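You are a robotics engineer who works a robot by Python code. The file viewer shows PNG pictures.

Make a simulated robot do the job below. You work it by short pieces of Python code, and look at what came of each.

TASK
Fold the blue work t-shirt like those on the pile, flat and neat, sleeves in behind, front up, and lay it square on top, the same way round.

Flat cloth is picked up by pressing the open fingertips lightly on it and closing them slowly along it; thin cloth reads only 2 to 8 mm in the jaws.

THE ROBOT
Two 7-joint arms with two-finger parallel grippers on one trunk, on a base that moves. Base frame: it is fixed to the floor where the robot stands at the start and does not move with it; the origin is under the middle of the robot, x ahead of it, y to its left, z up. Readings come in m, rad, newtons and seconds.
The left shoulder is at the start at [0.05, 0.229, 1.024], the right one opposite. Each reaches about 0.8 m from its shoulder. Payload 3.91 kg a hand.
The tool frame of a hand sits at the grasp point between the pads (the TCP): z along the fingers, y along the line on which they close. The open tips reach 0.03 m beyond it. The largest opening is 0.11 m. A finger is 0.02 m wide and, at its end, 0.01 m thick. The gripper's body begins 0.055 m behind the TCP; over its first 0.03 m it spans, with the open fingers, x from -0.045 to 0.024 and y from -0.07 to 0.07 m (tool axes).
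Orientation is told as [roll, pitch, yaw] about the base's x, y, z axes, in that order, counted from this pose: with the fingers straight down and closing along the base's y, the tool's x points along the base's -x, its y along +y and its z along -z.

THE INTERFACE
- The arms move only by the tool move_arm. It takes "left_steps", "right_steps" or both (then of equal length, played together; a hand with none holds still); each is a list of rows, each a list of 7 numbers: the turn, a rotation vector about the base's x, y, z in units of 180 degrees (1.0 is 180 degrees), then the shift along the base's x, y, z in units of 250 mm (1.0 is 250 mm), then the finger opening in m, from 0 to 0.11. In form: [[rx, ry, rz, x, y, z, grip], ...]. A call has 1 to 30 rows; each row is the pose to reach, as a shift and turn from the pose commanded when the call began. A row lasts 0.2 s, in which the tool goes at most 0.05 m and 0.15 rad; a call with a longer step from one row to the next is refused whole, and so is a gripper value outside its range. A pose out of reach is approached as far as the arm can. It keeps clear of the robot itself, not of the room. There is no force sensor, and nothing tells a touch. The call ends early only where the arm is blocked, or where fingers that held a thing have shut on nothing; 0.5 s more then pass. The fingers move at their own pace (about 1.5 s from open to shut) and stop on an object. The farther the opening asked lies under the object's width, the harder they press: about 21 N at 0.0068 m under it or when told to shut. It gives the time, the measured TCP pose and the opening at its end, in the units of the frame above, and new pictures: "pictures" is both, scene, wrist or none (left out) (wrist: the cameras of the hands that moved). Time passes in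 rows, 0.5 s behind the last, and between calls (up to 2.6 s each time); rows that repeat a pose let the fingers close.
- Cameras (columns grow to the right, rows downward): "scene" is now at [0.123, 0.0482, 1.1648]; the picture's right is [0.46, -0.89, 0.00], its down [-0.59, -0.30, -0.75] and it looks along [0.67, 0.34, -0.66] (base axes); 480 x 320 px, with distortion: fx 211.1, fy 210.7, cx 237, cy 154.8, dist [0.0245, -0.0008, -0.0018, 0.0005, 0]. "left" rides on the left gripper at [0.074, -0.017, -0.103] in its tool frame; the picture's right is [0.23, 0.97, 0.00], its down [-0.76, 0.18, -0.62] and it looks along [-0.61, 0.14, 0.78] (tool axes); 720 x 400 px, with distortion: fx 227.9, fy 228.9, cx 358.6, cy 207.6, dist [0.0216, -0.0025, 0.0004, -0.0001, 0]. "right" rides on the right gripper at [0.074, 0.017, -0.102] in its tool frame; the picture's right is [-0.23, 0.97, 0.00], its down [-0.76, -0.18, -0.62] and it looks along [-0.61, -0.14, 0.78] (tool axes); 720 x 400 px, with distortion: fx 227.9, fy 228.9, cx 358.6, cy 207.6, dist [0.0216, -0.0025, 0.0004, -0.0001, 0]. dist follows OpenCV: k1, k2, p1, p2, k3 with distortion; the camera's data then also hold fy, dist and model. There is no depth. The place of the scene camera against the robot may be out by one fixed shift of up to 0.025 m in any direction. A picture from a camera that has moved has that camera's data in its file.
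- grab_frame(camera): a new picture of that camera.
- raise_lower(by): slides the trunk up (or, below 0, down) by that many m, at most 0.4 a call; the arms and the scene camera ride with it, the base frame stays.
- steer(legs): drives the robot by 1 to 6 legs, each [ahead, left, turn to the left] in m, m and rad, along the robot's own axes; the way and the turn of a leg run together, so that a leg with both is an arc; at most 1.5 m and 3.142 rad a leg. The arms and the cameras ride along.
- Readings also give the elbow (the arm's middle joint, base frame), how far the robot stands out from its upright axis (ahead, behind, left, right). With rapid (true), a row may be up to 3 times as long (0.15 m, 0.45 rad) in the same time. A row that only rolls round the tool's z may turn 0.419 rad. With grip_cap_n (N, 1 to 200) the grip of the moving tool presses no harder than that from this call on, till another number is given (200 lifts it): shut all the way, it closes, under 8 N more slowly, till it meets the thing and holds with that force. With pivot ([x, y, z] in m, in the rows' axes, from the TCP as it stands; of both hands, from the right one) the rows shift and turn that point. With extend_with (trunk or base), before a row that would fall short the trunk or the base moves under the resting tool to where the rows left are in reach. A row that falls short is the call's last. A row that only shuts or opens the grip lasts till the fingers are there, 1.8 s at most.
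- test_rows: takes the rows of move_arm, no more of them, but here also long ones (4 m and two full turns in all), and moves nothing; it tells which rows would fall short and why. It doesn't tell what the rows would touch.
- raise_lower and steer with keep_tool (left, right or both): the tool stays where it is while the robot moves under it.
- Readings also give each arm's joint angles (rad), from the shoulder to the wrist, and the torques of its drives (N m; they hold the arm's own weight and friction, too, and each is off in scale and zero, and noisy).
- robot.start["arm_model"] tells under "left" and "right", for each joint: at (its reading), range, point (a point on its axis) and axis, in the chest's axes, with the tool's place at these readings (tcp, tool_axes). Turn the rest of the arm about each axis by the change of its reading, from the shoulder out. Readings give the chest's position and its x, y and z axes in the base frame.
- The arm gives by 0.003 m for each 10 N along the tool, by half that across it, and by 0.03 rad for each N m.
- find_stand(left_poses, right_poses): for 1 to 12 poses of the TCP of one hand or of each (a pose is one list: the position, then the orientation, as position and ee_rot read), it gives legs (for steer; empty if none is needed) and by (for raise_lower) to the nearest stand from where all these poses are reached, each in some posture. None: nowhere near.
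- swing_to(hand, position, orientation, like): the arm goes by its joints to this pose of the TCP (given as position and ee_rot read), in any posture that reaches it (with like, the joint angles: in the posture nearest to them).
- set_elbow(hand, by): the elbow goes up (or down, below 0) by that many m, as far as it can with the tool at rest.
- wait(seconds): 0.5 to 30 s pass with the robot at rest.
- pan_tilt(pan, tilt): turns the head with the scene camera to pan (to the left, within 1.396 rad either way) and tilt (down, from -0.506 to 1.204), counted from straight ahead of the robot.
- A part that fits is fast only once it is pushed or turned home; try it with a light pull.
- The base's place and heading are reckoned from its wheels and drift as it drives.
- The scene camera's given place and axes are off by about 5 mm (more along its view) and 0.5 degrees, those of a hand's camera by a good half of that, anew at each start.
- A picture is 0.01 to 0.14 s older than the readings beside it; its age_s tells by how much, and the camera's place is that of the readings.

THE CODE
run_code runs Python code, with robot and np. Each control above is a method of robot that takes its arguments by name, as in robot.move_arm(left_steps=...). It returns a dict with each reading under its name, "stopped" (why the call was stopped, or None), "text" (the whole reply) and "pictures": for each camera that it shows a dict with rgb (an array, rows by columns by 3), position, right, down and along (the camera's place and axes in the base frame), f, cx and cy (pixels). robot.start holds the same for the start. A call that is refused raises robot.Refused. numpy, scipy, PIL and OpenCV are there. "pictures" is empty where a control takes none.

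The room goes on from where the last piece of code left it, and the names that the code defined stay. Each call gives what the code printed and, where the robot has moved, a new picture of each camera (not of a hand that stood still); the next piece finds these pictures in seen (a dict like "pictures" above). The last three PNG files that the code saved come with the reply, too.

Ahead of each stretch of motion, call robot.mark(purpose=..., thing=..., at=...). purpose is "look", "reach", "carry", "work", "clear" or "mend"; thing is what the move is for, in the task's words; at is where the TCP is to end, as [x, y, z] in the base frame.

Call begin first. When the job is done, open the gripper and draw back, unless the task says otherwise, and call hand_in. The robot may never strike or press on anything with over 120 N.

Request:
begin()

```text
The code runs in /workdir/runs/start0.
time: 0.0
left_position: [0.2956, 0.2931, 1.0929]
left_ee_rot: [-0.002, 0.004, 0.003]
left_gripper_width: 0.11
left_joint angles: [0.023, 2.211, 0.579, 2.0, -0.726, 1.74, -2.443]
left_joint torques: [5.51, 4.57, 2.63, -2.9, 0.01, 0.02, -0.03]
left_elbow: [0.062, 0.4711, 1.2179]
right_position: [0.3522, 0.0135, 1.0662]
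right_ee_rot: [-0.004, -0.009, 0.002]
right_gripper_width: 0.11
right_joint angles: [2.187, 0.22, -1.52, 1.613, -0.965, 1.717, -1.689]
right_joint torques: [9.84, 2.96, 4.29, -4.04, 0.1, -0.14, -0.16]
right_elbow: [0.2999, -0.277, 1.202]
trunk travel left (down, up): [-0.244, 0.259]
robot x, y, heading: [0.0021, -0.0005, 0.001]
stands out: [0.4, 0.3, 0.55, 0.33]
chest position: [-0.0003, -0.0001, 1.0237]
chest axes: [[1.0, 0.0, 0.0], [0.0, 1.0, 0.0], [0.0, 0.0, 1.0]]
head pan, tilt: [0.475, 0.726]
at 0 s; pictures: scene, right, left
```

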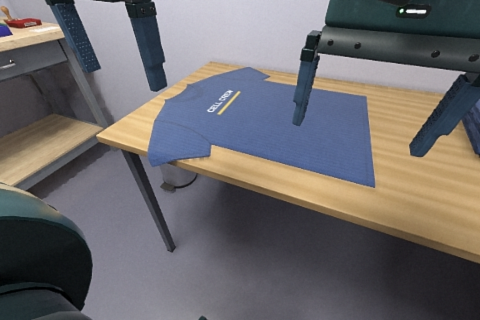

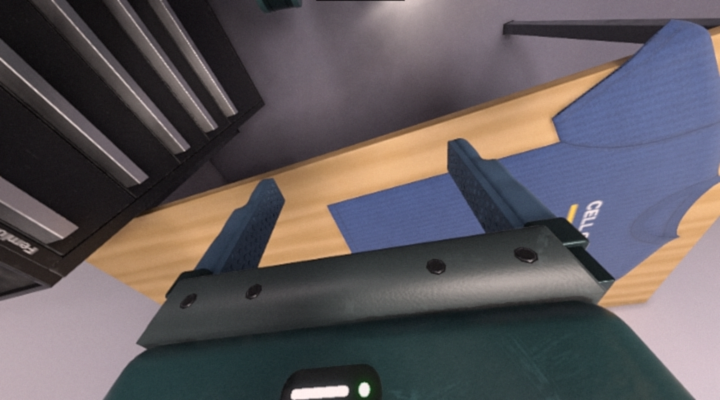

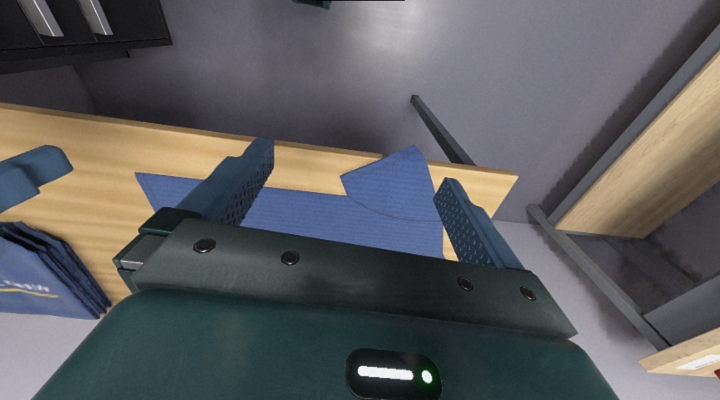

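```python
import cv2, json
from PIL import Image
s=robot.start
for k,v in s.items():
    if k not in('pictures','text'): print(k, v)
for k,p in s['pictures'].items():
    print(k,{a:b for a,b in p.items() if a!='rgb'})
Image.fromarray(s['pictures']['scene']['rgb']).resize((1440,960),Image.LANCZOS).save('s0.png')
Image.fromarray(s['pictures']['left']['rgb']).resize((1440,800),Image.LANCZOS).save('l0.png')
Image.fromarray(s['pictures']['right']['rgb']).resize((1440,800),Image.LANCZOS).save('r0.png')
```

```text
stopped None
time 0.0
left_position [0.2956, 0.2931, 1.0929]
left_ee_rot [-0.002, 0.004, 0.003]
left_gripper_width 0.11
left_joint angles [0.023, 2.211, 0.579, 2.0, -0.726, 1.74, -2.443]
left_joint torques [5.51, 4.57, 2.63, -2.9, 0.01, 0.02, -0.03]
left_elbow [0.062, 0.4711, 1.2179]
right_position [0.3522, 0.0135, 1.0662]
right_ee_rot [-0.004, -0.009, 0.002]
right_gripper_width 0.11
right_joint angles [2.187, 0.22, -1.52, 1.613, -0.965, 1.717, -1.689]
right_joint torques [9.84, 2.96, 4.29, -4.04, 0.1, -0.14, -0.16]
right_elbow [0.2999, -0.277, 1.202]
trunk travel left (down, up) [-0.244, 0.259]
robot x, y, heading [0.0021, -0.0005, 0.001]
stands out [0.4, 0.3, 0.55, 0.33]
chest position [-0.0003, -0.0001, 1.0237]
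chest axes [[1.0, 0.0, 0.0], [0.0, 1.0, 0.0], [0.0, 0.0, 1.0]]
head pan, tilt [0.475, 0.726]
arm_model {'left': {'at': [0.02304, 2.21186, 0.57875, 2.00015, -0.72641, 1.74027, -2.44276], 'range': [[-1.15192, 2.96706], [-0.40143, 2.56563], [-2.56563, 2.56563], [0.03491, 2.51327], [-2.86234, 2.86234], [-2.00713, 2.00713], [-3.00197, 3.00197]], 'point': [[0.05, 0.1646, 0.0], [0.05, 0.229, 0.0], [0.0487, 0.3035, 0.0556], [0.0623, 0.4709, 0.1945], [0.1416, 0.4222, 0.2252], [0.2962, 0.2934, 0.2593], [0.2959, 0.2933, 0.2043]], 'axis': [[0.0, -1.0, 0.0], [0.9997, 0.0, 0.023], [0.0137, -0.8014, -0.5979], [0.5623, 0.5007, -0.6581], [-0.7575, 0.6311, -0.1671], [0.6406, 0.7678, -0.0044], [0.004, 0.0024, 1.0]], 'slides': [False, False, False, False, False, False, False], 'tcp': [0.2954, 0.293, 0.0693], 'tool_axes': [[-1.0, -0.0035, 0.004], [-0.0035, 1.0, -0.0023], [-0.004, -0.0024, -1.0]]}, 'right': {'at': [2.18707, 0.21991, -1.52071, 1.61216, -0.96587, 1.7174, -1.69035], 'range': [[-1.15192, 2.96706], [-0.40143, 2.56563], [-2.56563, 2.56563], [0.03491, 2.51327], [-2.86234, 2.86234], [-2.00713, 2.00713], [-3.00197, 3.00197]], 'point': [[0.05, -0.1646, 0.0], [0.05, -0.229, 0.0], [0.1241, -0.2493, 0.0525], [0.2999, -0.2771, 0.1782], [0.327, -0.1863, 0.2034], [0.3506, 0.0142, 0.2326], [0.3511, 0.014, 0.1776]], 'axis': [[0.0, -1.0, 0.0], [0.578, 0.0, -0.8161], [0.7964, -0.2181, 0.5641], [-0.5862, -0.0489, 0.8087], [0.1157, 0.9829, 0.1433], [-0.9929, 0.1183, -0.0093], [0.0089, -0.004, -1.0]], 'slides': [False, False, False, False, False, False, False], 'tcp': [0.3523, 0.0135, 0.0426], 'tool_axes': [[-1.0, -0.001, -0.0089], [-0.001, 1.0, -0.004], [0.0089, -0.004, -1.0]]}}
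scene {'position': array([0.123 , 0.0482, 1.1648]), 'right': array([ 0.4575, -0.8892,  0.    ]), 'down': array([-0.5902, -0.3036, -0.748 ]), 'along': array([ 0.6651,  0.3422, -0.6637]), 'f': 211.1, 'cx': 237.0, 'cy': 154.8, 'fy': 210.7, 'dist': array([ 0.0245, -0.0008, -0.0018,  0.0005,  0.    ]), 'model': 'radial', 'age_s': 0.041}
right {'position': array([0.2782, 0.0302, 1.1683]), 'right': array([ 0.227 ,  0.9739, -0.0025]), 'down': array([ 0.7561, -0.1746,  0.6307]), 'along': array([ 0.6138, -0.1451, -0.776 ]), 'f': 227.9, 'cx': 358.6, 'cy': 207.6, 'fy': 228.9, 'dist': array([ 0.0216, -0.0025,  0.0004, -0.0001,  0.    ]), 'model': 'radial', 'age_s': 0.025}
left {'position': array([0.2224, 0.2756, 1.1955]), 'right': array([-0.2297,  0.9732, -0.002 ]), 'down': array([0.7637, 0.1815, 0.6195]), 'along': array([ 0.6033,  0.1409, -0.7849]), 'f': 227.9, 'cx': 358.6, 'cy': 207.6, 'fy': 228.9, 'dist': array([ 0.0216, -0.0025,  0.0004, -0.0001,  0.    ]), 'model': 'radial', 'age_s': 0.036}
at 0 s; pictures: s0.png, l0.png, r0.png
```

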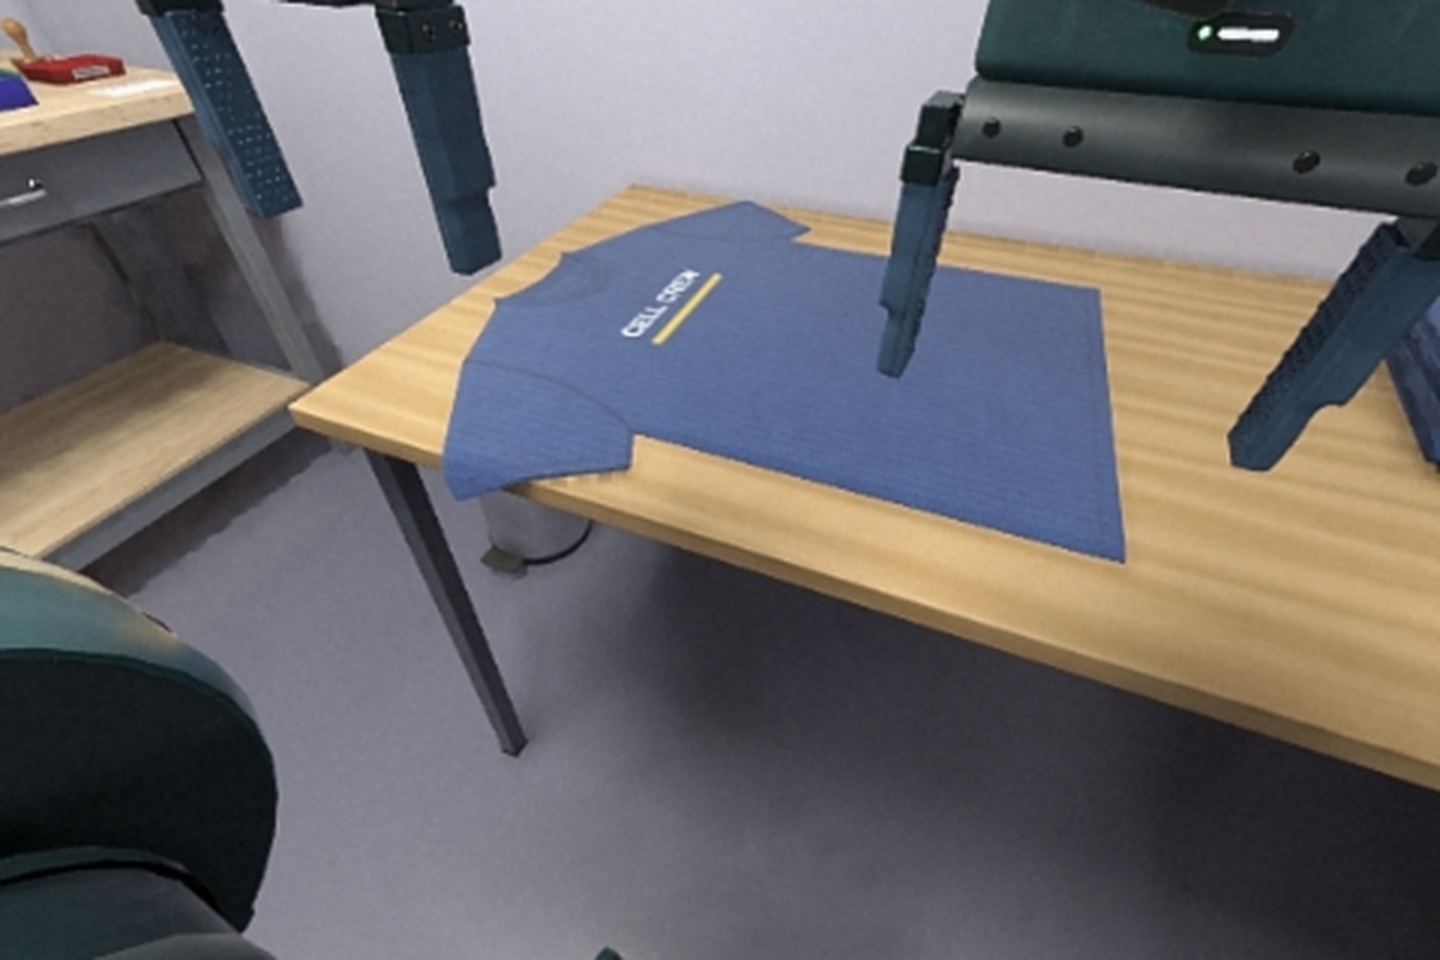

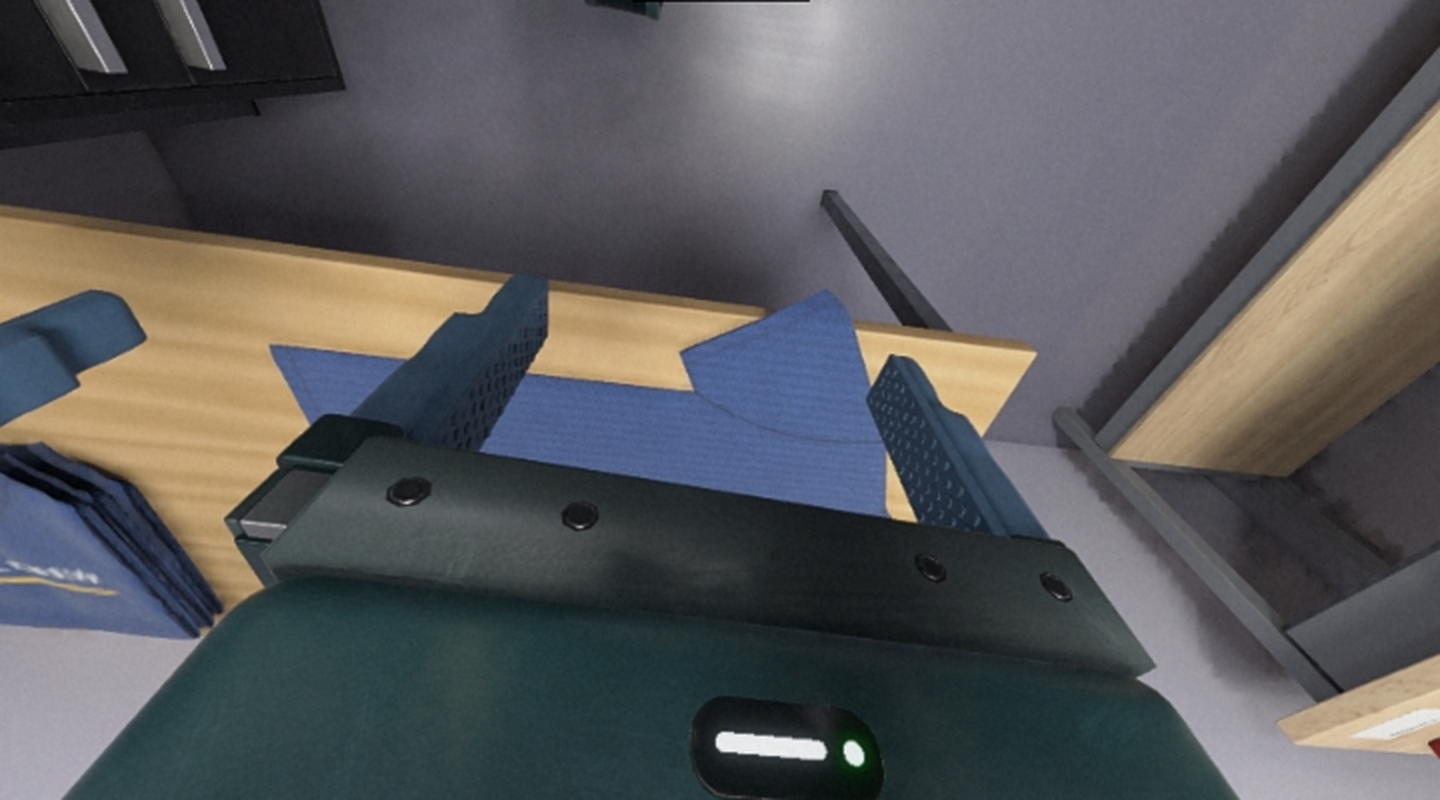

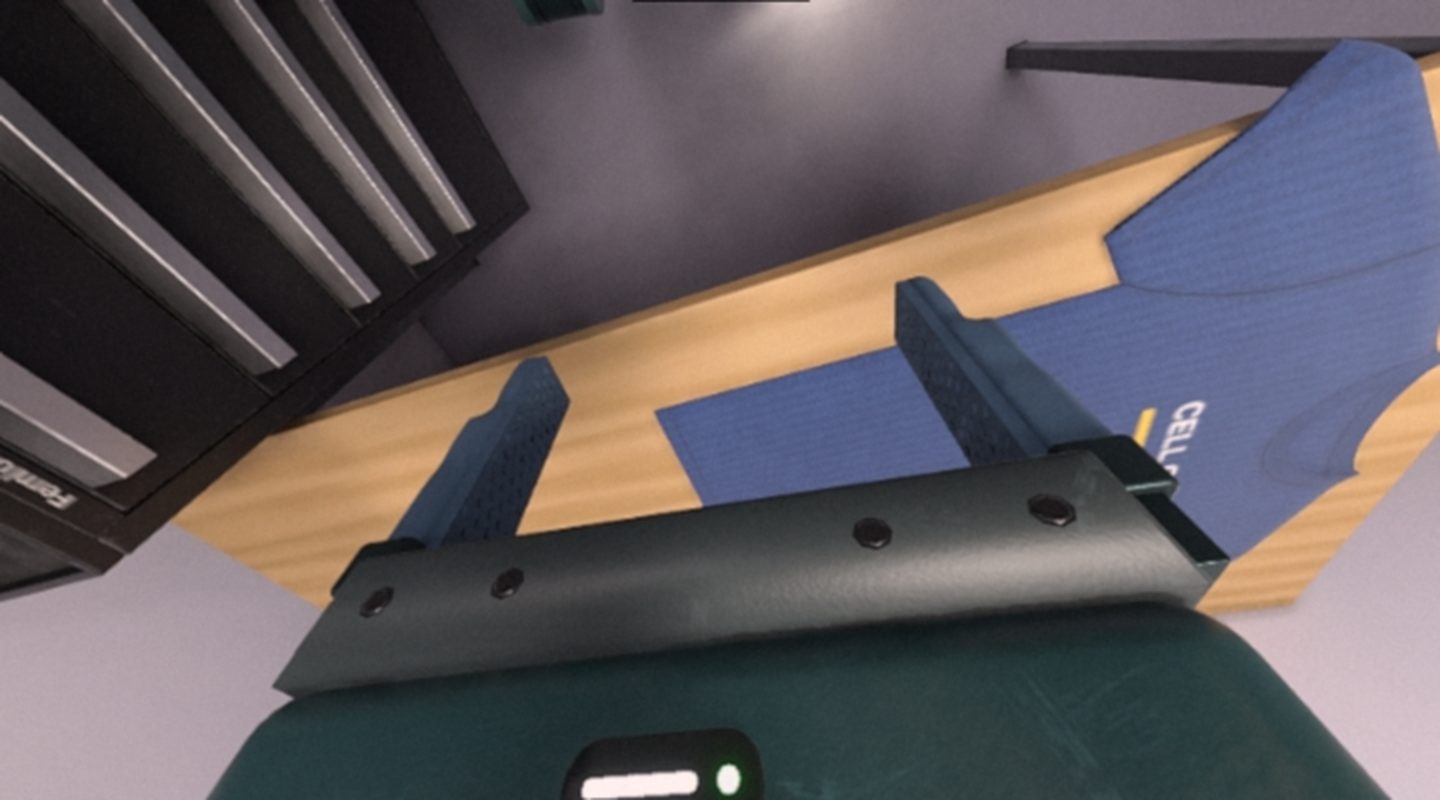

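```python
def K(p): return np.array([[p['f'],0,p['cx']],[0,p.get('fy',p['f']),p['cy']],[0,0,1.]])
def Rm(p): return np.stack([p['right'],p['down'],p['along']],1)
def ray(p,u,v):
    n=cv2.undistortPoints(np.array([[[u,v]]],float),K(p),np.array(p['dist']))[0,0]
    d=Rm(p)@np.array([n[0],n[1],1]); return np.array(p['position']),d/np.linalg.norm(d)
def onz(p,u,v,z):
    o,d=ray(p,u,v); return o+d*(z-o[2])/d[2]
def tri(obs):
    A=np.zeros((3,3));b=np.zeros(3);rs=[]
    for p,u,v in obs:
        o,d=ray(p,u,v);M=np.eye(3)-np.outer(d,d);A+=M;b+=M@o;rs.append((o,M))
    x=np.linalg.solve(A,b); return x,[round(float(np.linalg.norm(M@(x-o))),4) for o,M in rs]
def proj(p,X):
    X=np.atleast_2d(np.array(X,float)); c=(X-p['position'])@Rm(p)
    uv,_=cv2.projectPoints(c,np.zeros(3),np.zeros(3),K(p),np.array(p['dist'])); return uv[:,0]
np.set_printoptions(precision=4,suppress=True)
P0=s['pictures'];S,L,R=P0['scene'],P0['left'],P0['right']
def sc(u,v,k): return ((u+.5)/k-.5,(v+.5)/k-.5)
print('hem near',tri([(S,*sc(1125,562,3)),(L,*sc(271,346,2)),(R,*sc(655,411,2))]))
print('sleeve low',tri([(S,*sc(630,468,3)),(L,*sc(680,353,2)),(R,*sc(1104,237,2))]))
print('armpit',tri([(S,*sc(634,432,3)),(L,*sc(693,391,2)),(R,*sc(1119,283,2))]))
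print('table corner',tri([(S,*sc(290,405,3)),(L,*sc(1036,351,2))]))
print('table far corner',tri([(S,*sc(631,184,3)),(R,*sc(1294,603,2))]))
print('leg',tri([(S,*sc(512,755,3)),(L,*sc(828,192,2)),(R,*sc(1008,55,2))]))
robot.mark(purpose='look',thing='the pile',at=[0.3522,0.0135,1.0662])
r=robot.pan_tilt(pan=-0.45,tilt=0.6)
S1=r['pictures']['scene']
Image.fromarray(S1['rgb']).resize((1440,960),Image.LANCZOS).save('s1.png')
print(r['text'])
```

```text
hem near (array([ 0.5423, -0.0927,  0.7995]), [0.0109, 0.0027, 0.0085])
sleeve low (array([0.4576, 0.2944, 0.8009]), [0.0056, 0.0027, 0.0046])
armpit (array([0.4992, 0.3159, 0.8029]), [0.0059, 0.0028, 0.0052])
table corner (array([0.3738, 0.6256, 0.8072]), [0.0015, 0.0015])
table far corner (array([1.1583, 0.7532, 0.7727]), [0.0057, 0.0057])
leg (array([ 0.4251,  0.6   , -0.0144]), [0.0156, 0.0072, 0.0156])
time: 1.6
left_position: [0.2956, 0.2931, 1.0929]
left_ee_rot: [-0.002, 0.004, 0.003]
left_gripper_width: 0.11
left_joint angles: [0.023, 2.211, 0.579, 2.0, -0.726, 1.74, -2.443]
left_joint torques: [5.61, 4.47, 2.77, -2.89, 0.03, 0.02, -0.03]
left_elbow: [0.062, 0.4711, 1.2179]
right_position: [0.3522, 0.0135, 1.0662]
right_ee_rot: [-0.004, -0.009, 0.002]
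right_gripper_width: 0.11
right_joint angles: [2.187, 0.22, -1.52, 1.613, -0.965, 1.717, -1.689]
right_joint torques: [10.09, 2.65, 4.29, -4.05, 0.15, -0.12, -0.14]
right_elbow: [0.2999, -0.277, 1.202]
trunk travel left (down, up): [-0.244, 0.259]
robot x, y, heading: [0.0021, -0.0005, 0.001]
stands out: [0.4, 0.3, 0.55, 0.33]
chest position: [-0.0003, -0.0001, 1.0237]
chest axes: [[1.0, 0.0, 0.0], [0.0, 1.0, 0.0], [0.0, 0.0, 1.0]]
head pan, tilt: [-0.45, 0.602]
at 2 s; pictures: scene, s1.png
```

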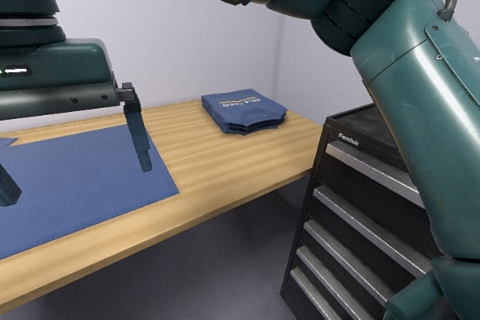

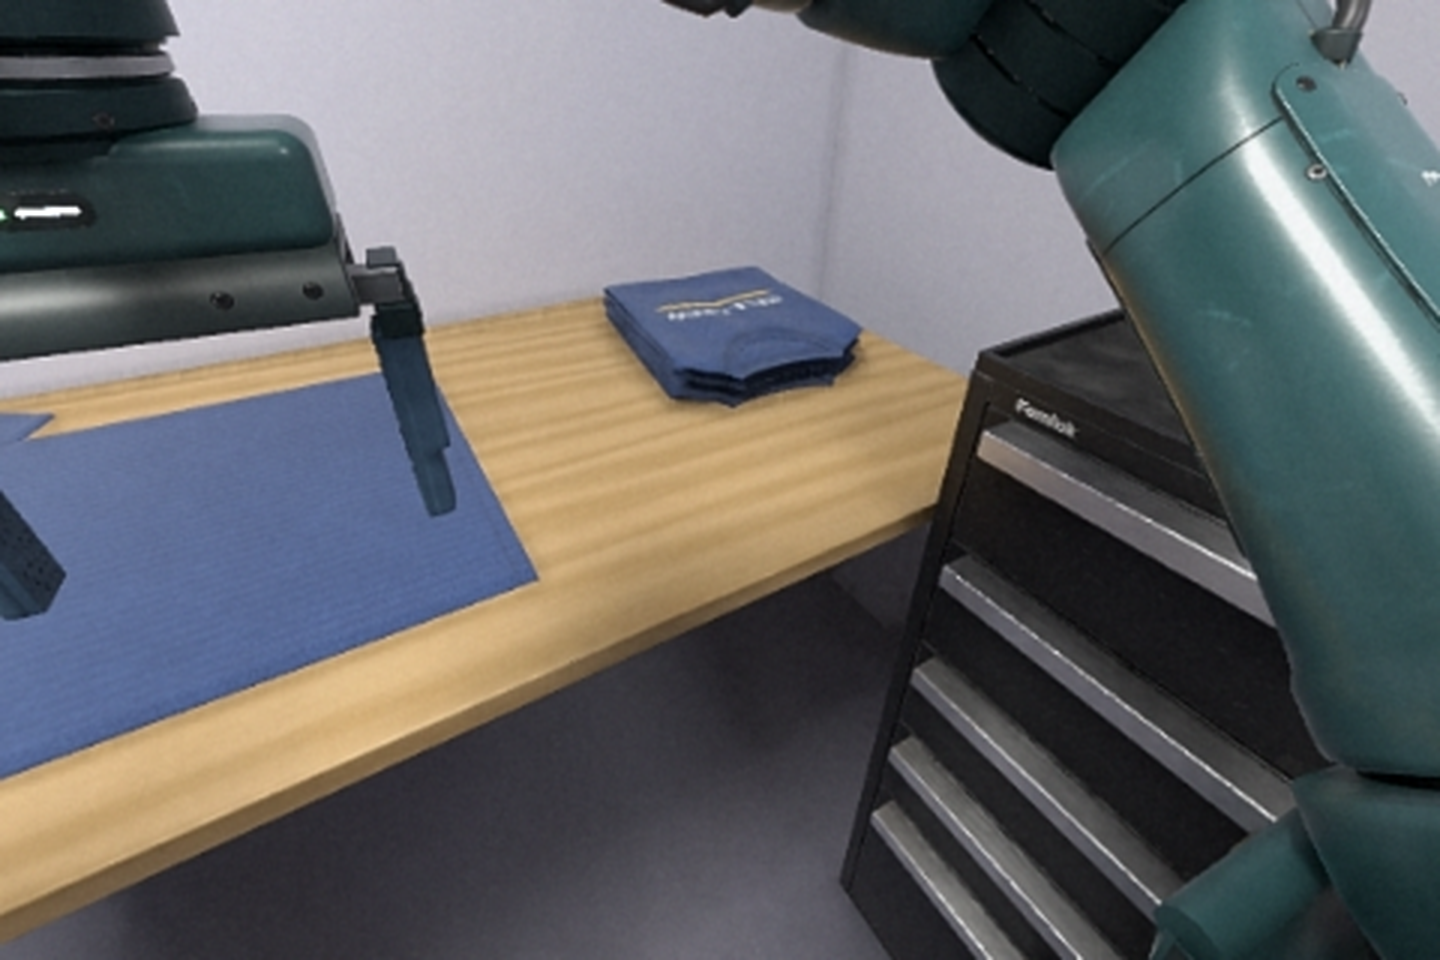

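```python
def topdown(p,z,xr=(0.25,1.3),yr=(-0.95,0.85),res=0.00125,grid=True):
    xs=np.arange(xr[1],xr[0],-res); ys=np.arange(yr[1],yr[0],-res)
    Y,X=np.meshgrid(ys,xs); W=np.stack([X,Y,np.full_like(X,z)],-1).reshape(-1,3)
    c=(W-p['position'])@Rm(p); ok=c[:,2]>0.02
    x=c[:,0]/np.maximum(c[:,2],.02); y=c[:,1]/np.maximum(c[:,2],.02); r2=x*x+y*y
    k1,k2,p1,p2,k3=p['dist']; f=1+k1*r2+k2*r2*r2+k3*r2**3
    xd=x*f+2*p1*x*y+p2*(r2+2*x*x); yd=y*f+p1*(r2+2*y*y)+2*p2*x*y
    u=p['f']*xd+p['cx']; v=p['fy']*yd+p['cy']; u[(~ok)|(r2>4.5)]=-100
    im=cv2.remap(np.ascontiguousarray(p['rgb']),u.reshape(X.shape).astype(np.float32),v.reshape(X.shape).astype(np.float32),cv2.INTER_CUBIC)
    if grid:
        ov=im.copy()
        for gx in np.arange(np.ceil(xr[0]*10)/10,xr[1],.1):
            rr=int(round((xr[1]-gx)/res)); cv2.line(ov,(0,rr),(im.shape[1],rr),(255,255,255),1)
        for gy in np.arange(np.ceil(yr[0]*10)/10,yr[1],.1):
            cc=int(round((yr[1]-gy)/res)); cv2.line(ov,(cc,0),(cc,im.shape[0]),(255,255,255),1)
        im=cv2.addWeighted(ov,.3,im,.7,0)
        for gx in np.arange(np.ceil(xr[0]*10)/10,xr[1],.1):
            rr=int(round((xr[1]-gx)/res)); cv2.putText(im,'%.1f'%gx,(2,rr-2),0,.45,(255,60,60),1)
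        for gy in np.arange(np.ceil(yr[0]*10)/10,yr[1],.1):
            cc=int(round((yr[1]-gy)/res)); cv2.putText(im,'%.1f'%gy,(cc+2,12),0,.45,(255,60,60),1)
    return im
def sv(im,n): Image.fromarray(im).save(n)
sv(topdown(S,0.8),'t0.png'); sv(topdown(S1,0.8),'t1.png')
sv(cv2.resize(S1['rgb'][75:150,190:300],None,fx=12,fy=12,interpolation=cv2.INTER_CUBIC),'pile.png')
print({a:b for a,b in S1.items() if a!='rgb'})
```

```text
{'position': array([ 0.1301, -0.0487,  1.1783]), 'right': array([-0.4358, -0.9001,  0.    ]), 'down': array([-0.5094,  0.2467, -0.8244]), 'along': array([ 0.742 , -0.3593, -0.566 ]), 'f': 211.1, 'cx': 237.0, 'cy': 154.8, 'fy': 210.7, 'dist': array([ 0.0245, -0.0008, -0.0018,  0.0005,  0.    ]), 'model': 'radial', 'age_s': 0.032}
at 2 s; pictures: t0.png, t1.png, pile.png
```

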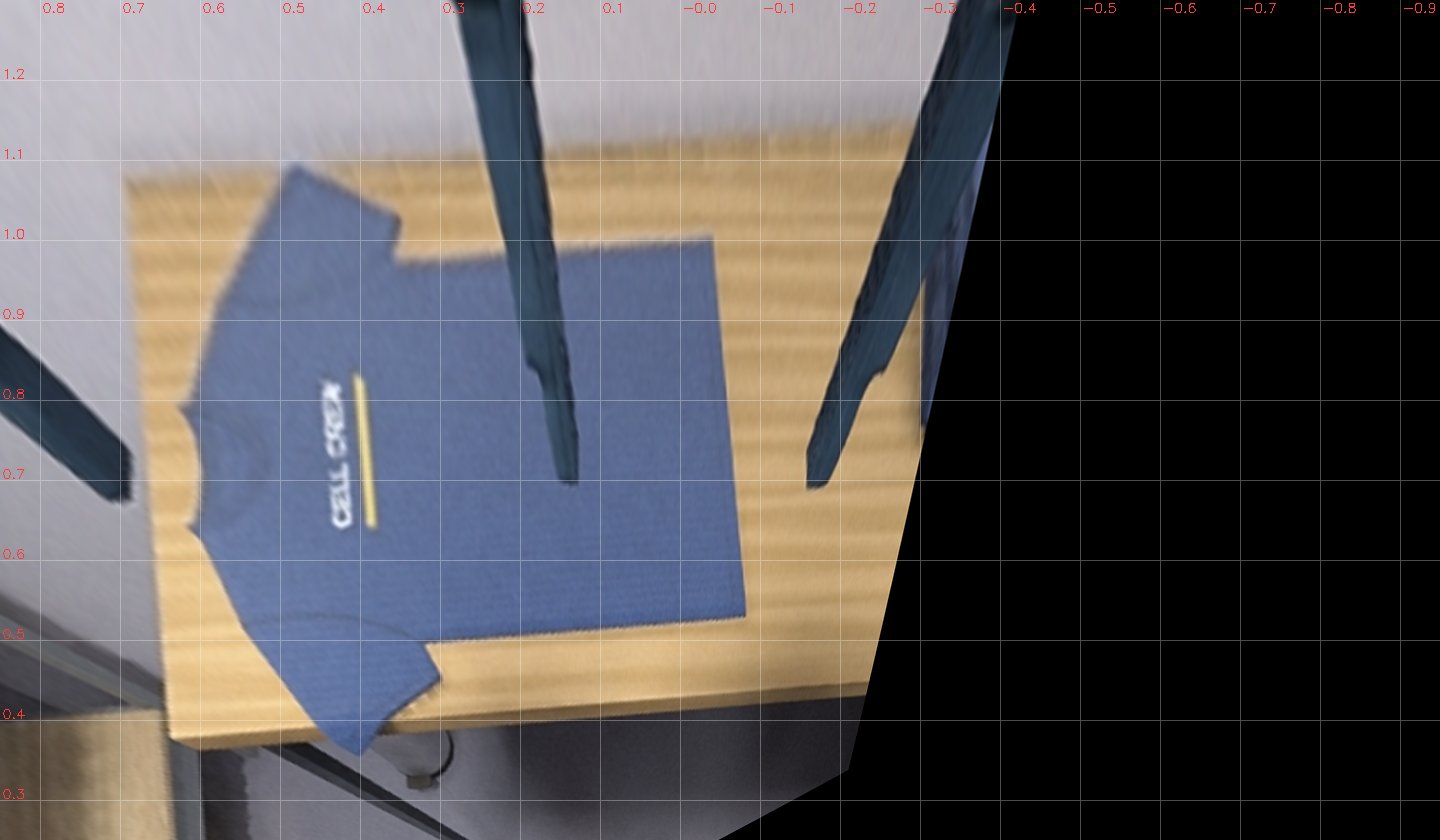

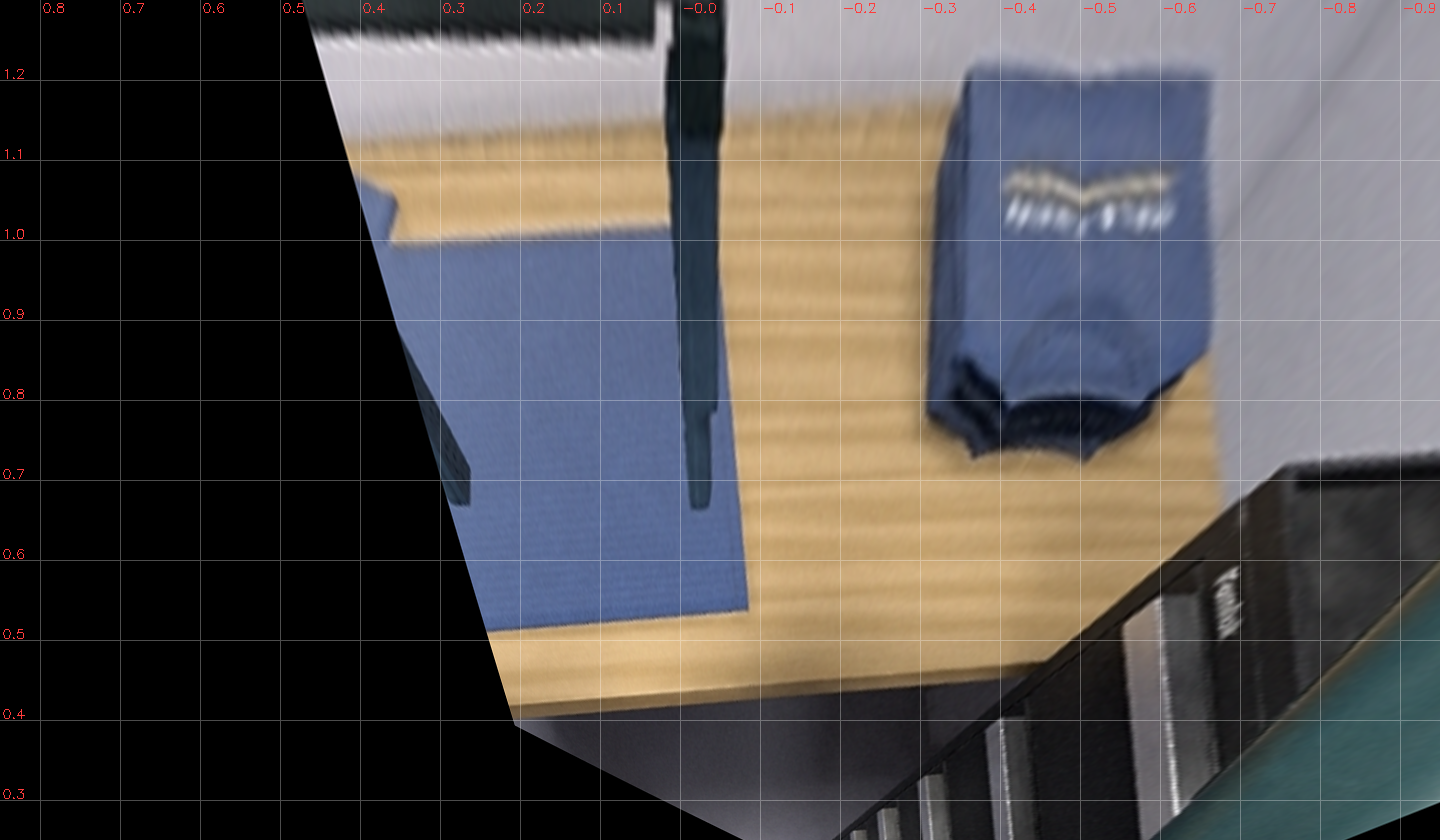

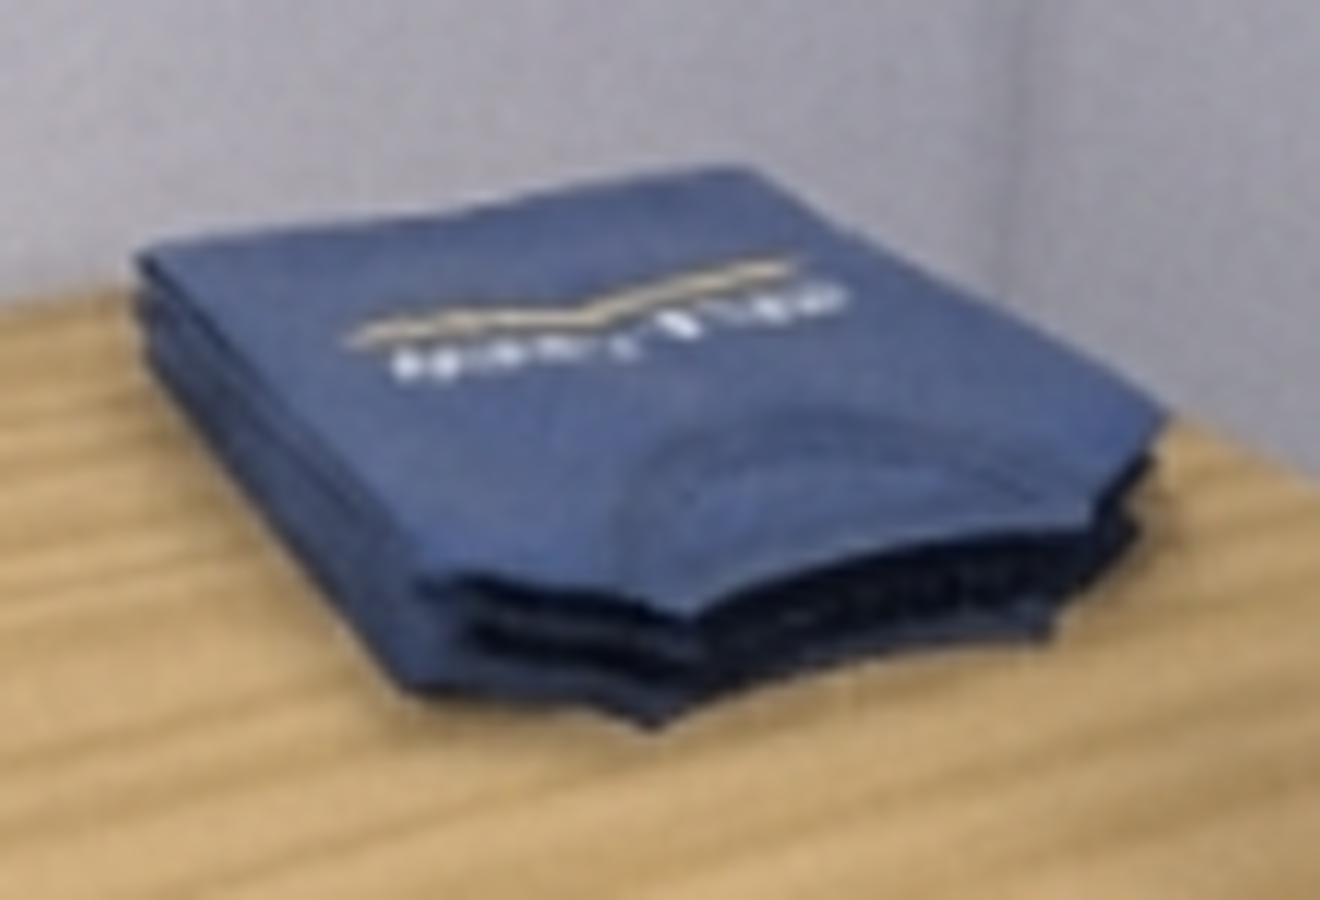

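```python
robot.mark(purpose='look',thing='the floor by the table',at=[0.3522,0.0135,1.0662])
r=robot.pan_tilt(pan=-0.2,tilt=1.2)
S2=r['pictures']['scene']
Image.fromarray(S2['rgb']).resize((1440,960),Image.LANCZOS).save('s2.png')
print({a:b for a,b in S2.items() if a!='rgb'})
print('cab bottom corner',tri([(S1,*sc(845,885,3)),(L,*sc(344,88,2)),(R,*sc(528,207,2))]))
print('cab top corner',tri([(S1,*sc(975,372,3)),(R,*sc(125,553,2))]))
print('wheel',tri([(S,*sc(608,950,3)),(L,*sc(657,17,2)),(R,*sc(598,12,2))]))
```

```text
{'position': array([ 0.0943, -0.0131,  1.1234]), 'right': array([-0.1981, -0.9802,  0.    ]), 'down': array([-0.9135,  0.1846, -0.3626]), 'along': array([ 0.3555, -0.0718, -0.9319]), 'f': 211.1, 'cx': 237.0, 'cy': 154.8, 'fy': 210.7, 'dist': array([ 0.0245, -0.0008, -0.0018,  0.0005,  0.    ]), 'model': 'radial', 'age_s': 0.036}
cab bottom corner (array([ 0.4607, -0.4532,  0.0427]), [0.0122, 0.0017, 0.0136])
cab top corner (array([ 0.4555, -0.439 ,  0.9633]), [0.0109, 0.0109])
wheel (array([0.2104, 0.1097, 0.877 ]), [0.0537, 0.1308, 0.1394])
at 3 s; pictures: scene, s2.png
```

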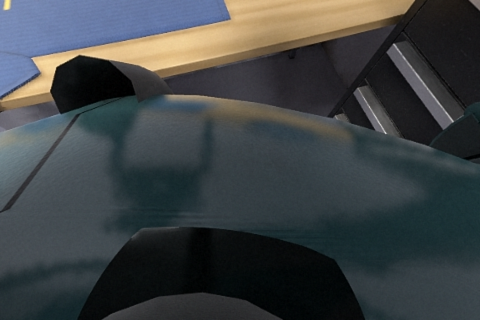

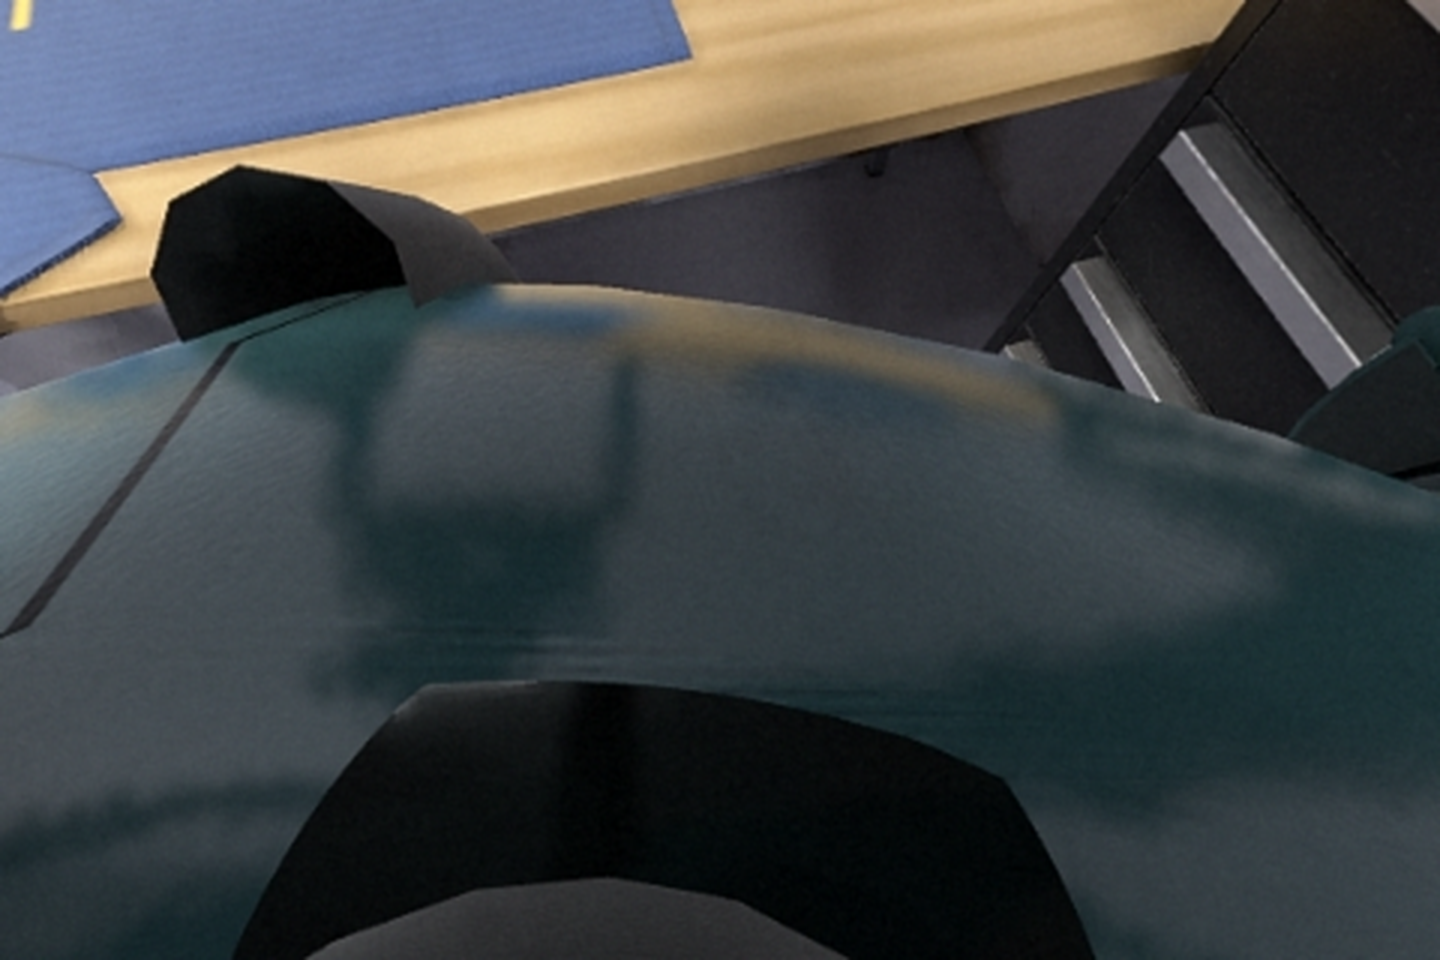

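```python
print('wheel LR',tri([(L,*sc(657,17,2)),(R,*sc(598,12,2))]),tri([(L,*sc(590,5,2)),(R,*sc(522,22,2))]))
for z in (0,0.05,0.1,0.15,0.2):
    print(z,'L',onz(L,*sc(657,17,2),z),onz(L,*sc(590,5,2),z),'R',onz(R,*sc(598,12,2),z),onz(R,*sc(522,22,2),z),'S',onz(S,*sc(608,950,3),z))
print('cab L floor',onz(L,*sc(344,88,2),0.04),onz(L,*sc(322,0,2),0.04),'R',onz(R,*sc(528,207,2),0.04),onz(R,*sc(415,0,2),0.04))
print('handles',tri([(S1,*sc(872,815,3)),(L,*sc(225,68,2)),(R,*sc(475,226,2))]),tri([(S1,*sc(978,445,3)),(R,*sc(155,455,2))]))
print('cab top S1',onz(S1,*sc(980,352,3),0.97),onz(S1,*sc(1120,312,3),0.97),onz(S1,*sc(1200,470,3),0.97))
print('bench leg',tri([(S,*sc(335,450,3)),(L,*sc(1062,412,2))]))
print('bench shelf corner',tri([(S,*sc(310,385,3)),(L,*sc(1113,457,2))]))
print('bench top corner',tri([(S,*sc(177,75,3)),(L,*sc(1280,722,2))]))
sv(cv2.resize(np.hstack([L['rgb'][0:40,270:420],R['rgb'][0:40,245:420]]),None,fx=4,fy=4,interpolation=cv2.INTER_CUBIC),'w.png')
sv(np.vstack([topdown(L,0.04,xr=(-0.1,1.3),yr=(-1.2,1.4),res=0.002),topdown(R,0.04,xr=(-0.1,1.3),yr=(-1.2,1.4),res=0.002)]),'fl.png')
print(robot.find_stand(left_poses=[[1.05,-0.33,0.88,0,0,0]],right_poses=[[1.05,-0.57,0.88,0,0,0]]))
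```

```text
wheel LR (array([0.3253, 0.386 , 2.7642]), [0.0965, 0.0965]) (array([0.3018, 0.4224, 2.1974]), [0.1002, 0.1002])
0 L [0.2019 0.146  0.    ] [0.2152 0.0173 0.    ] R [ 0.1884 -0.1863  0.    ] [ 0.1694 -0.3345  0.    ] S [0.258  0.2907 0.    ]
0.05 L [0.2028 0.1514 0.05  ] [0.2155 0.0281 0.05  ] R [ 0.1922 -0.177   0.05  ] [ 0.1741 -0.3189  0.05  ] S [0.2522 0.2803 0.05  ]
0.1 L [0.2036 0.1569 0.1   ] [0.2158 0.0389 0.1   ] R [ 0.196  -0.1678  0.1   ] [ 0.1787 -0.3033  0.1   ] S [0.2464 0.2699 0.1   ]
0.15 L [0.2045 0.1623 0.15  ] [0.2161 0.0497 0.15  ] R [ 0.1999 -0.1585  0.15  ] [ 0.1834 -0.2877  0.15  ] S [0.2406 0.2595 0.15  ]
0.2 L [0.2053 0.1677 0.2   ] [0.2164 0.0605 0.2   ] R [ 0.2037 -0.1492  0.2   ] [ 0.188  -0.2721  0.2   ] S [0.2349 0.2491 0.2   ]
cab L floor [ 0.4614 -0.4529  0.04  ] [ 0.3277 -0.4558  0.04  ] R [ 0.4674 -0.4681  0.04  ] [ 0.1042 -0.496   0.04  ]
handles (array([ 0.4182, -0.4222,  0.3494]), [0.0075, 0.0056, 0.0119]) (array([ 0.4101, -0.4096,  0.9234]), [0.0063, 0.0063])
cab top S1 [ 0.4527 -0.437   0.97  ] [ 0.4611 -0.6078  0.97  ] [ 0.2781 -0.4272  0.97  ]
bench leg (array([0.7785, 1.4292, 0.1435]), [0.0093, 0.0093])
bench shelf corner (array([0.8261, 1.5226, 0.2714]), [0.0048, 0.0048])
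bench top corner (array([0.5482, 0.8584, 1.0321]), [0.0119, 0.0119])
{'stopped': None, 'text': 'legs: None\nby: None', 'legs': None, 'by': None, 'pictures': {}}
at 3 s; pictures: scene, w.png, fl.png
```

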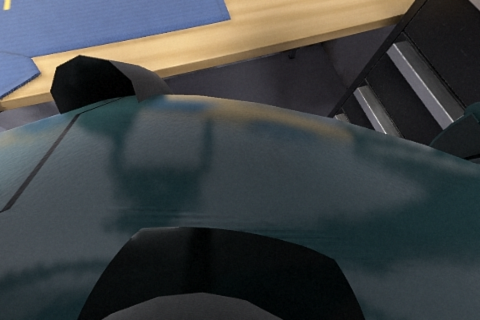

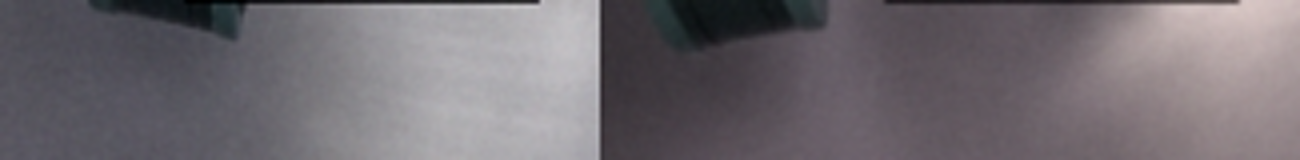

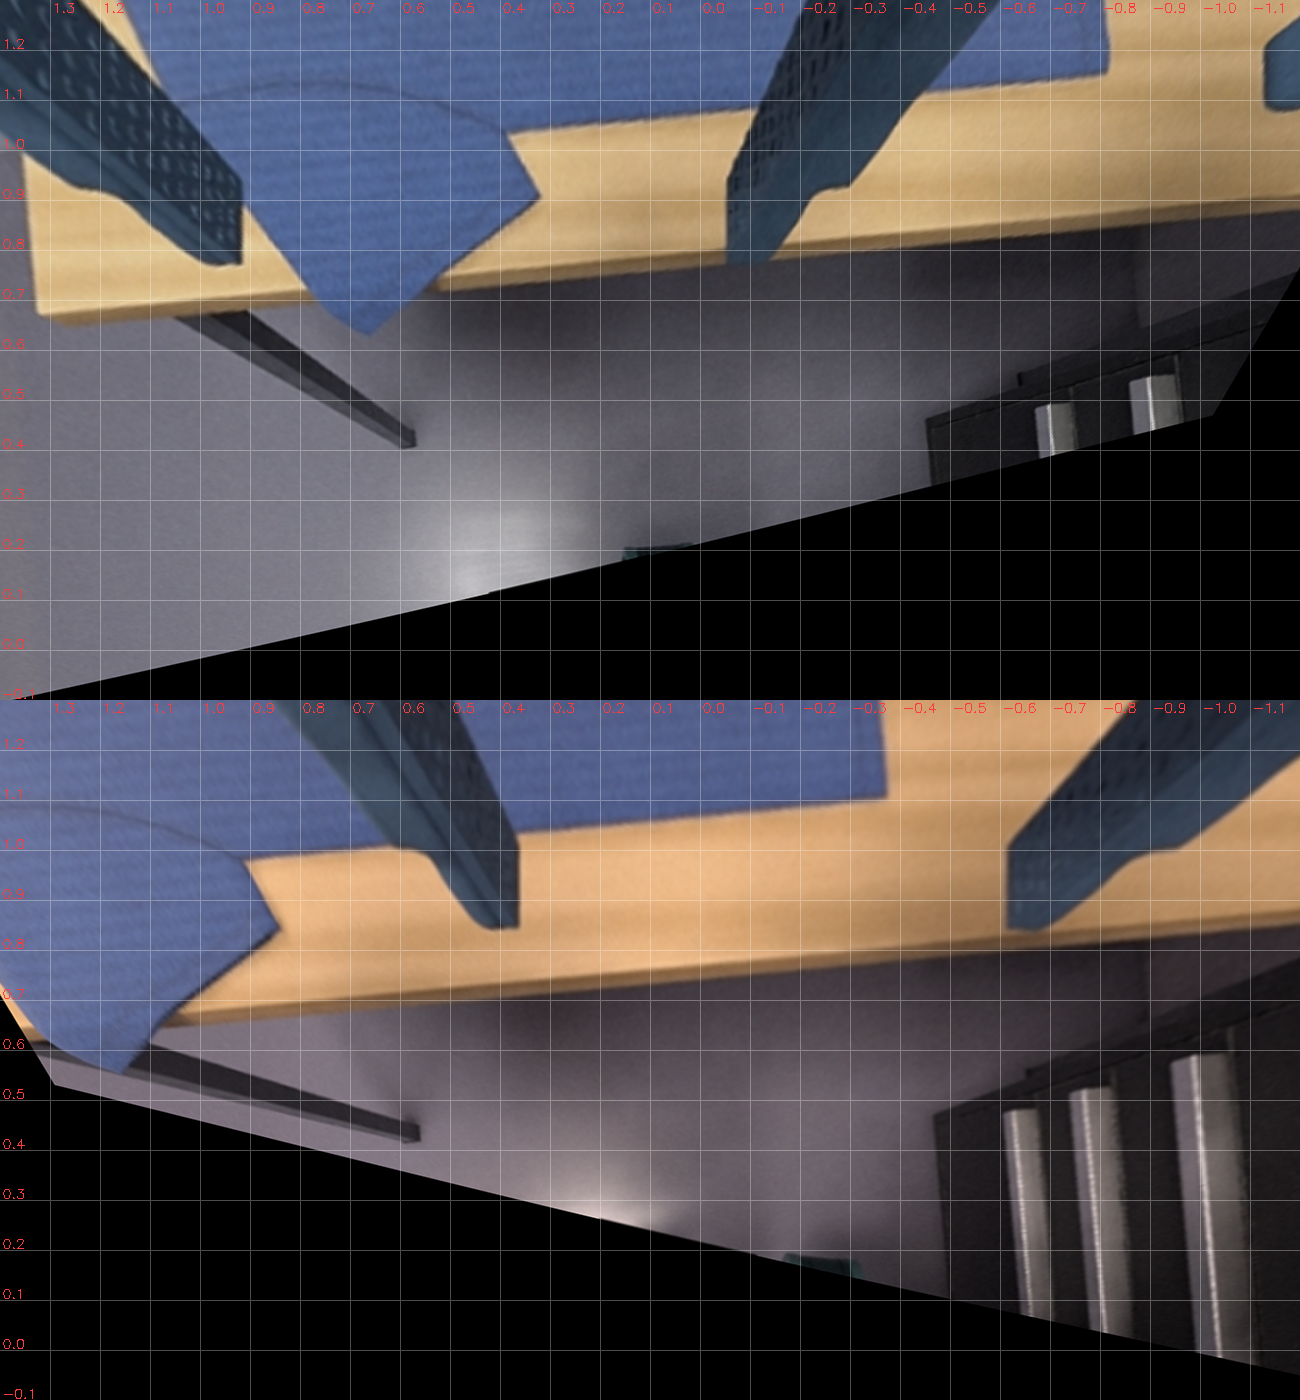

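```python
from scipy.spatial.transform import Rotation as Rot
from scipy.optimize import least_squares
AM=s['arm_model']
def fk(h,q,full=False):
    m=AM[h]; Rr=np.eye(3); t=np.zeros(3); pts=[]; axs=[]
    for i in range(7):
        p=np.array(m['point'][i]); a=np.array(m['axis'][i]); a=a/np.linalg.norm(a)
        pts.append(Rr@p+t); axs.append(Rr@a)
        Ri=Rot.from_rotvec(a*(q[i]-m['at'][i])).as_matrix()
        t=Rr@(p-Ri@p)+t; Rr=Rr@Ri
    P=Rr@np.array(m['tcp'])+t; A=Rr@np.array(m['tool_axes']).T
    return (P,A,np.array(pts),np.array(axs)) if full else (P,A)
R0=np.diag([-1.,1,-1])
def rpy2R(e): return Rot.from_euler('xyz',e).as_matrix()@R0
def R2rpy(A): return Rot.from_matrix(A@R0.T).as_euler('xyz')
def Rz(a): return Rot.from_rotvec([0,0,a]).as_matrix()
def Ry(a): return Rot.from_rotvec([0,a,0]).as_matrix()
def Rx(a): return Rot.from_rotvec([a,0,0]).as_matrix()
def ik(h,P,A,q0,iters=60):
    rg=np.array(AM[h]['range']); q=np.array(q0,float); mid=rg.mean(1); half=(rg[:,1]-rg[:,0])/2
    for it in range(iters):
        p,a,pts,axs=fk(h,q,True)
        e=np.r_[P-p,0.3*Rot.from_matrix(A@a.T).as_rotvec()]
        J=np.vstack([np.cross(axs,p-pts).T,0.3*axs.T])
        Ji=J.T@np.linalg.inv(J@J.T+2e-4*np.eye(6))
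        u=(q-mid)/half; g=-0.08*u**5
        dq=Ji@e+(np.eye(7)-Ji@J)@g*(it<iters-8)
        dq*=min(1,0.3/(np.abs(dq).max()+1e-9))
        q=np.clip(q+dq,rg[:,0]+.03,rg[:,1]-.03)
    p,a=fk(h,q); return q,np.linalg.norm(P-p),np.linalg.norm(Rot.from_matrix(A@a.T).as_rotvec())
for h in('left','right'):
    p,a,pts,axs=fk(h,np.zeros(7),True); print(h,p,'\n',a,'\n',pts,'\n',axs)
for z in (0,): print('bench leg foot',onz(S,*sc(335,455,3),0),onz(L,*sc(1062,412,2),0))
for z in (0.85,0.9,0.95): print('bench top',onz(S,*sc(177,75,3),z),onz(L,*sc(1280,722,2),z))
def crop(p,u0,v0,w,h,k):
    im=cv2.resize(p['rgb'][v0:v0+h,u0:u0+w],None,fx=k,fy=k,interpolation=cv2.INTER_CUBIC).copy()
    for u in range((u0//10+1)*10,u0+w,10):
        x=int((u-u0+.5)*k); cv2.line(im,(x,0),(x,6),(255,0,0),1)
        if u%20==0: cv2.putText(im,str(u),(x-12,18),0,.4,(255,0,0),1)
    for v in range((v0//10+1)*10,v0+h,10):
        y=int((v-v0+.5)*k); cv2.line(im,(0,y),(6,y),(255,0,0),1); cv2.putText(im,str(v),(8,y+4),0,.4,(255,0,0),1)
    return im
sv(crop(S,80,50,180,125,8),'c1.png')
sv(np.hstack([topdown(L,0.8,xr=(0.3,1.15),yr=(-0.2,0.75),res=0.0012),topdown(R,0.8,xr=(0.3,1.15),yr=(-0.2,0.75),res=0.0012)]),'c2.png')
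```

```text
left [ 0.0501  0.2291 -0.8   ] 
 [[-1.     -0.0001 -0.0001]
 [-0.0001  1.      0.0001]
 [ 0.0001  0.0002 -1.    ]] 
 [[ 0.05    0.1646  0.    ]
 [ 0.05    0.229   0.    ]
 [ 0.05    0.229  -0.093 ]
 [ 0.07    0.229  -0.31  ]
 [ 0.05    0.229  -0.4059]
 [ 0.05    0.229  -0.61  ]
 [ 0.0501  0.2291 -0.665 ]] 
 [[ 0.     -1.      0.    ]
 [ 1.      0.     -0.    ]
 [-0.     -0.      1.    ]
 [ 0.0001 -1.     -0.0001]
 [ 0.     -0.0001  1.    ]
 [ 0.0001 -1.     -0.0001]
 [ 0.0001 -0.0001  1.    ]]
right [ 0.0501 -0.2289 -0.8   ] 
 [[-1.      0.      0.0002]
 [ 0.0001  1.      0.0001]
 [-0.0002  0.0001 -1.    ]] 
 [[ 0.05   -0.1646  0.    ]
 [ 0.05   -0.229   0.    ]
 [ 0.05   -0.229  -0.0931]
 [ 0.07   -0.229  -0.31  ]
 [ 0.0501 -0.229  -0.406 ]
 [ 0.0501 -0.229  -0.61  ]
 [ 0.0501 -0.229  -0.665 ]] 
 [[ 0.     -1.      0.    ]
 [-1.      0.      0.    ]
 [ 0.      0.     -1.    ]
 [-0.     -1.     -0.    ]
 [ 0.      0.     -1.    ]
 [-0.0001 -1.     -0.0001]
 [ 0.0002  0.0001 -1.    ]]
bench leg foot [0.8449 1.6067 0.    ] [0.865  1.5844 0.    ]
bench top [1.0646 1.8908 0.85  ] [0.9594 1.5488 0.85  ]
bench top [0.9151 1.5982 0.9   ] [0.8527 1.3646 0.9   ]
bench top [0.7655 1.3055 0.95  ] [0.7461 1.1803 0.95  ]
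at 3 s; pictures: c1.png, c2.png
```

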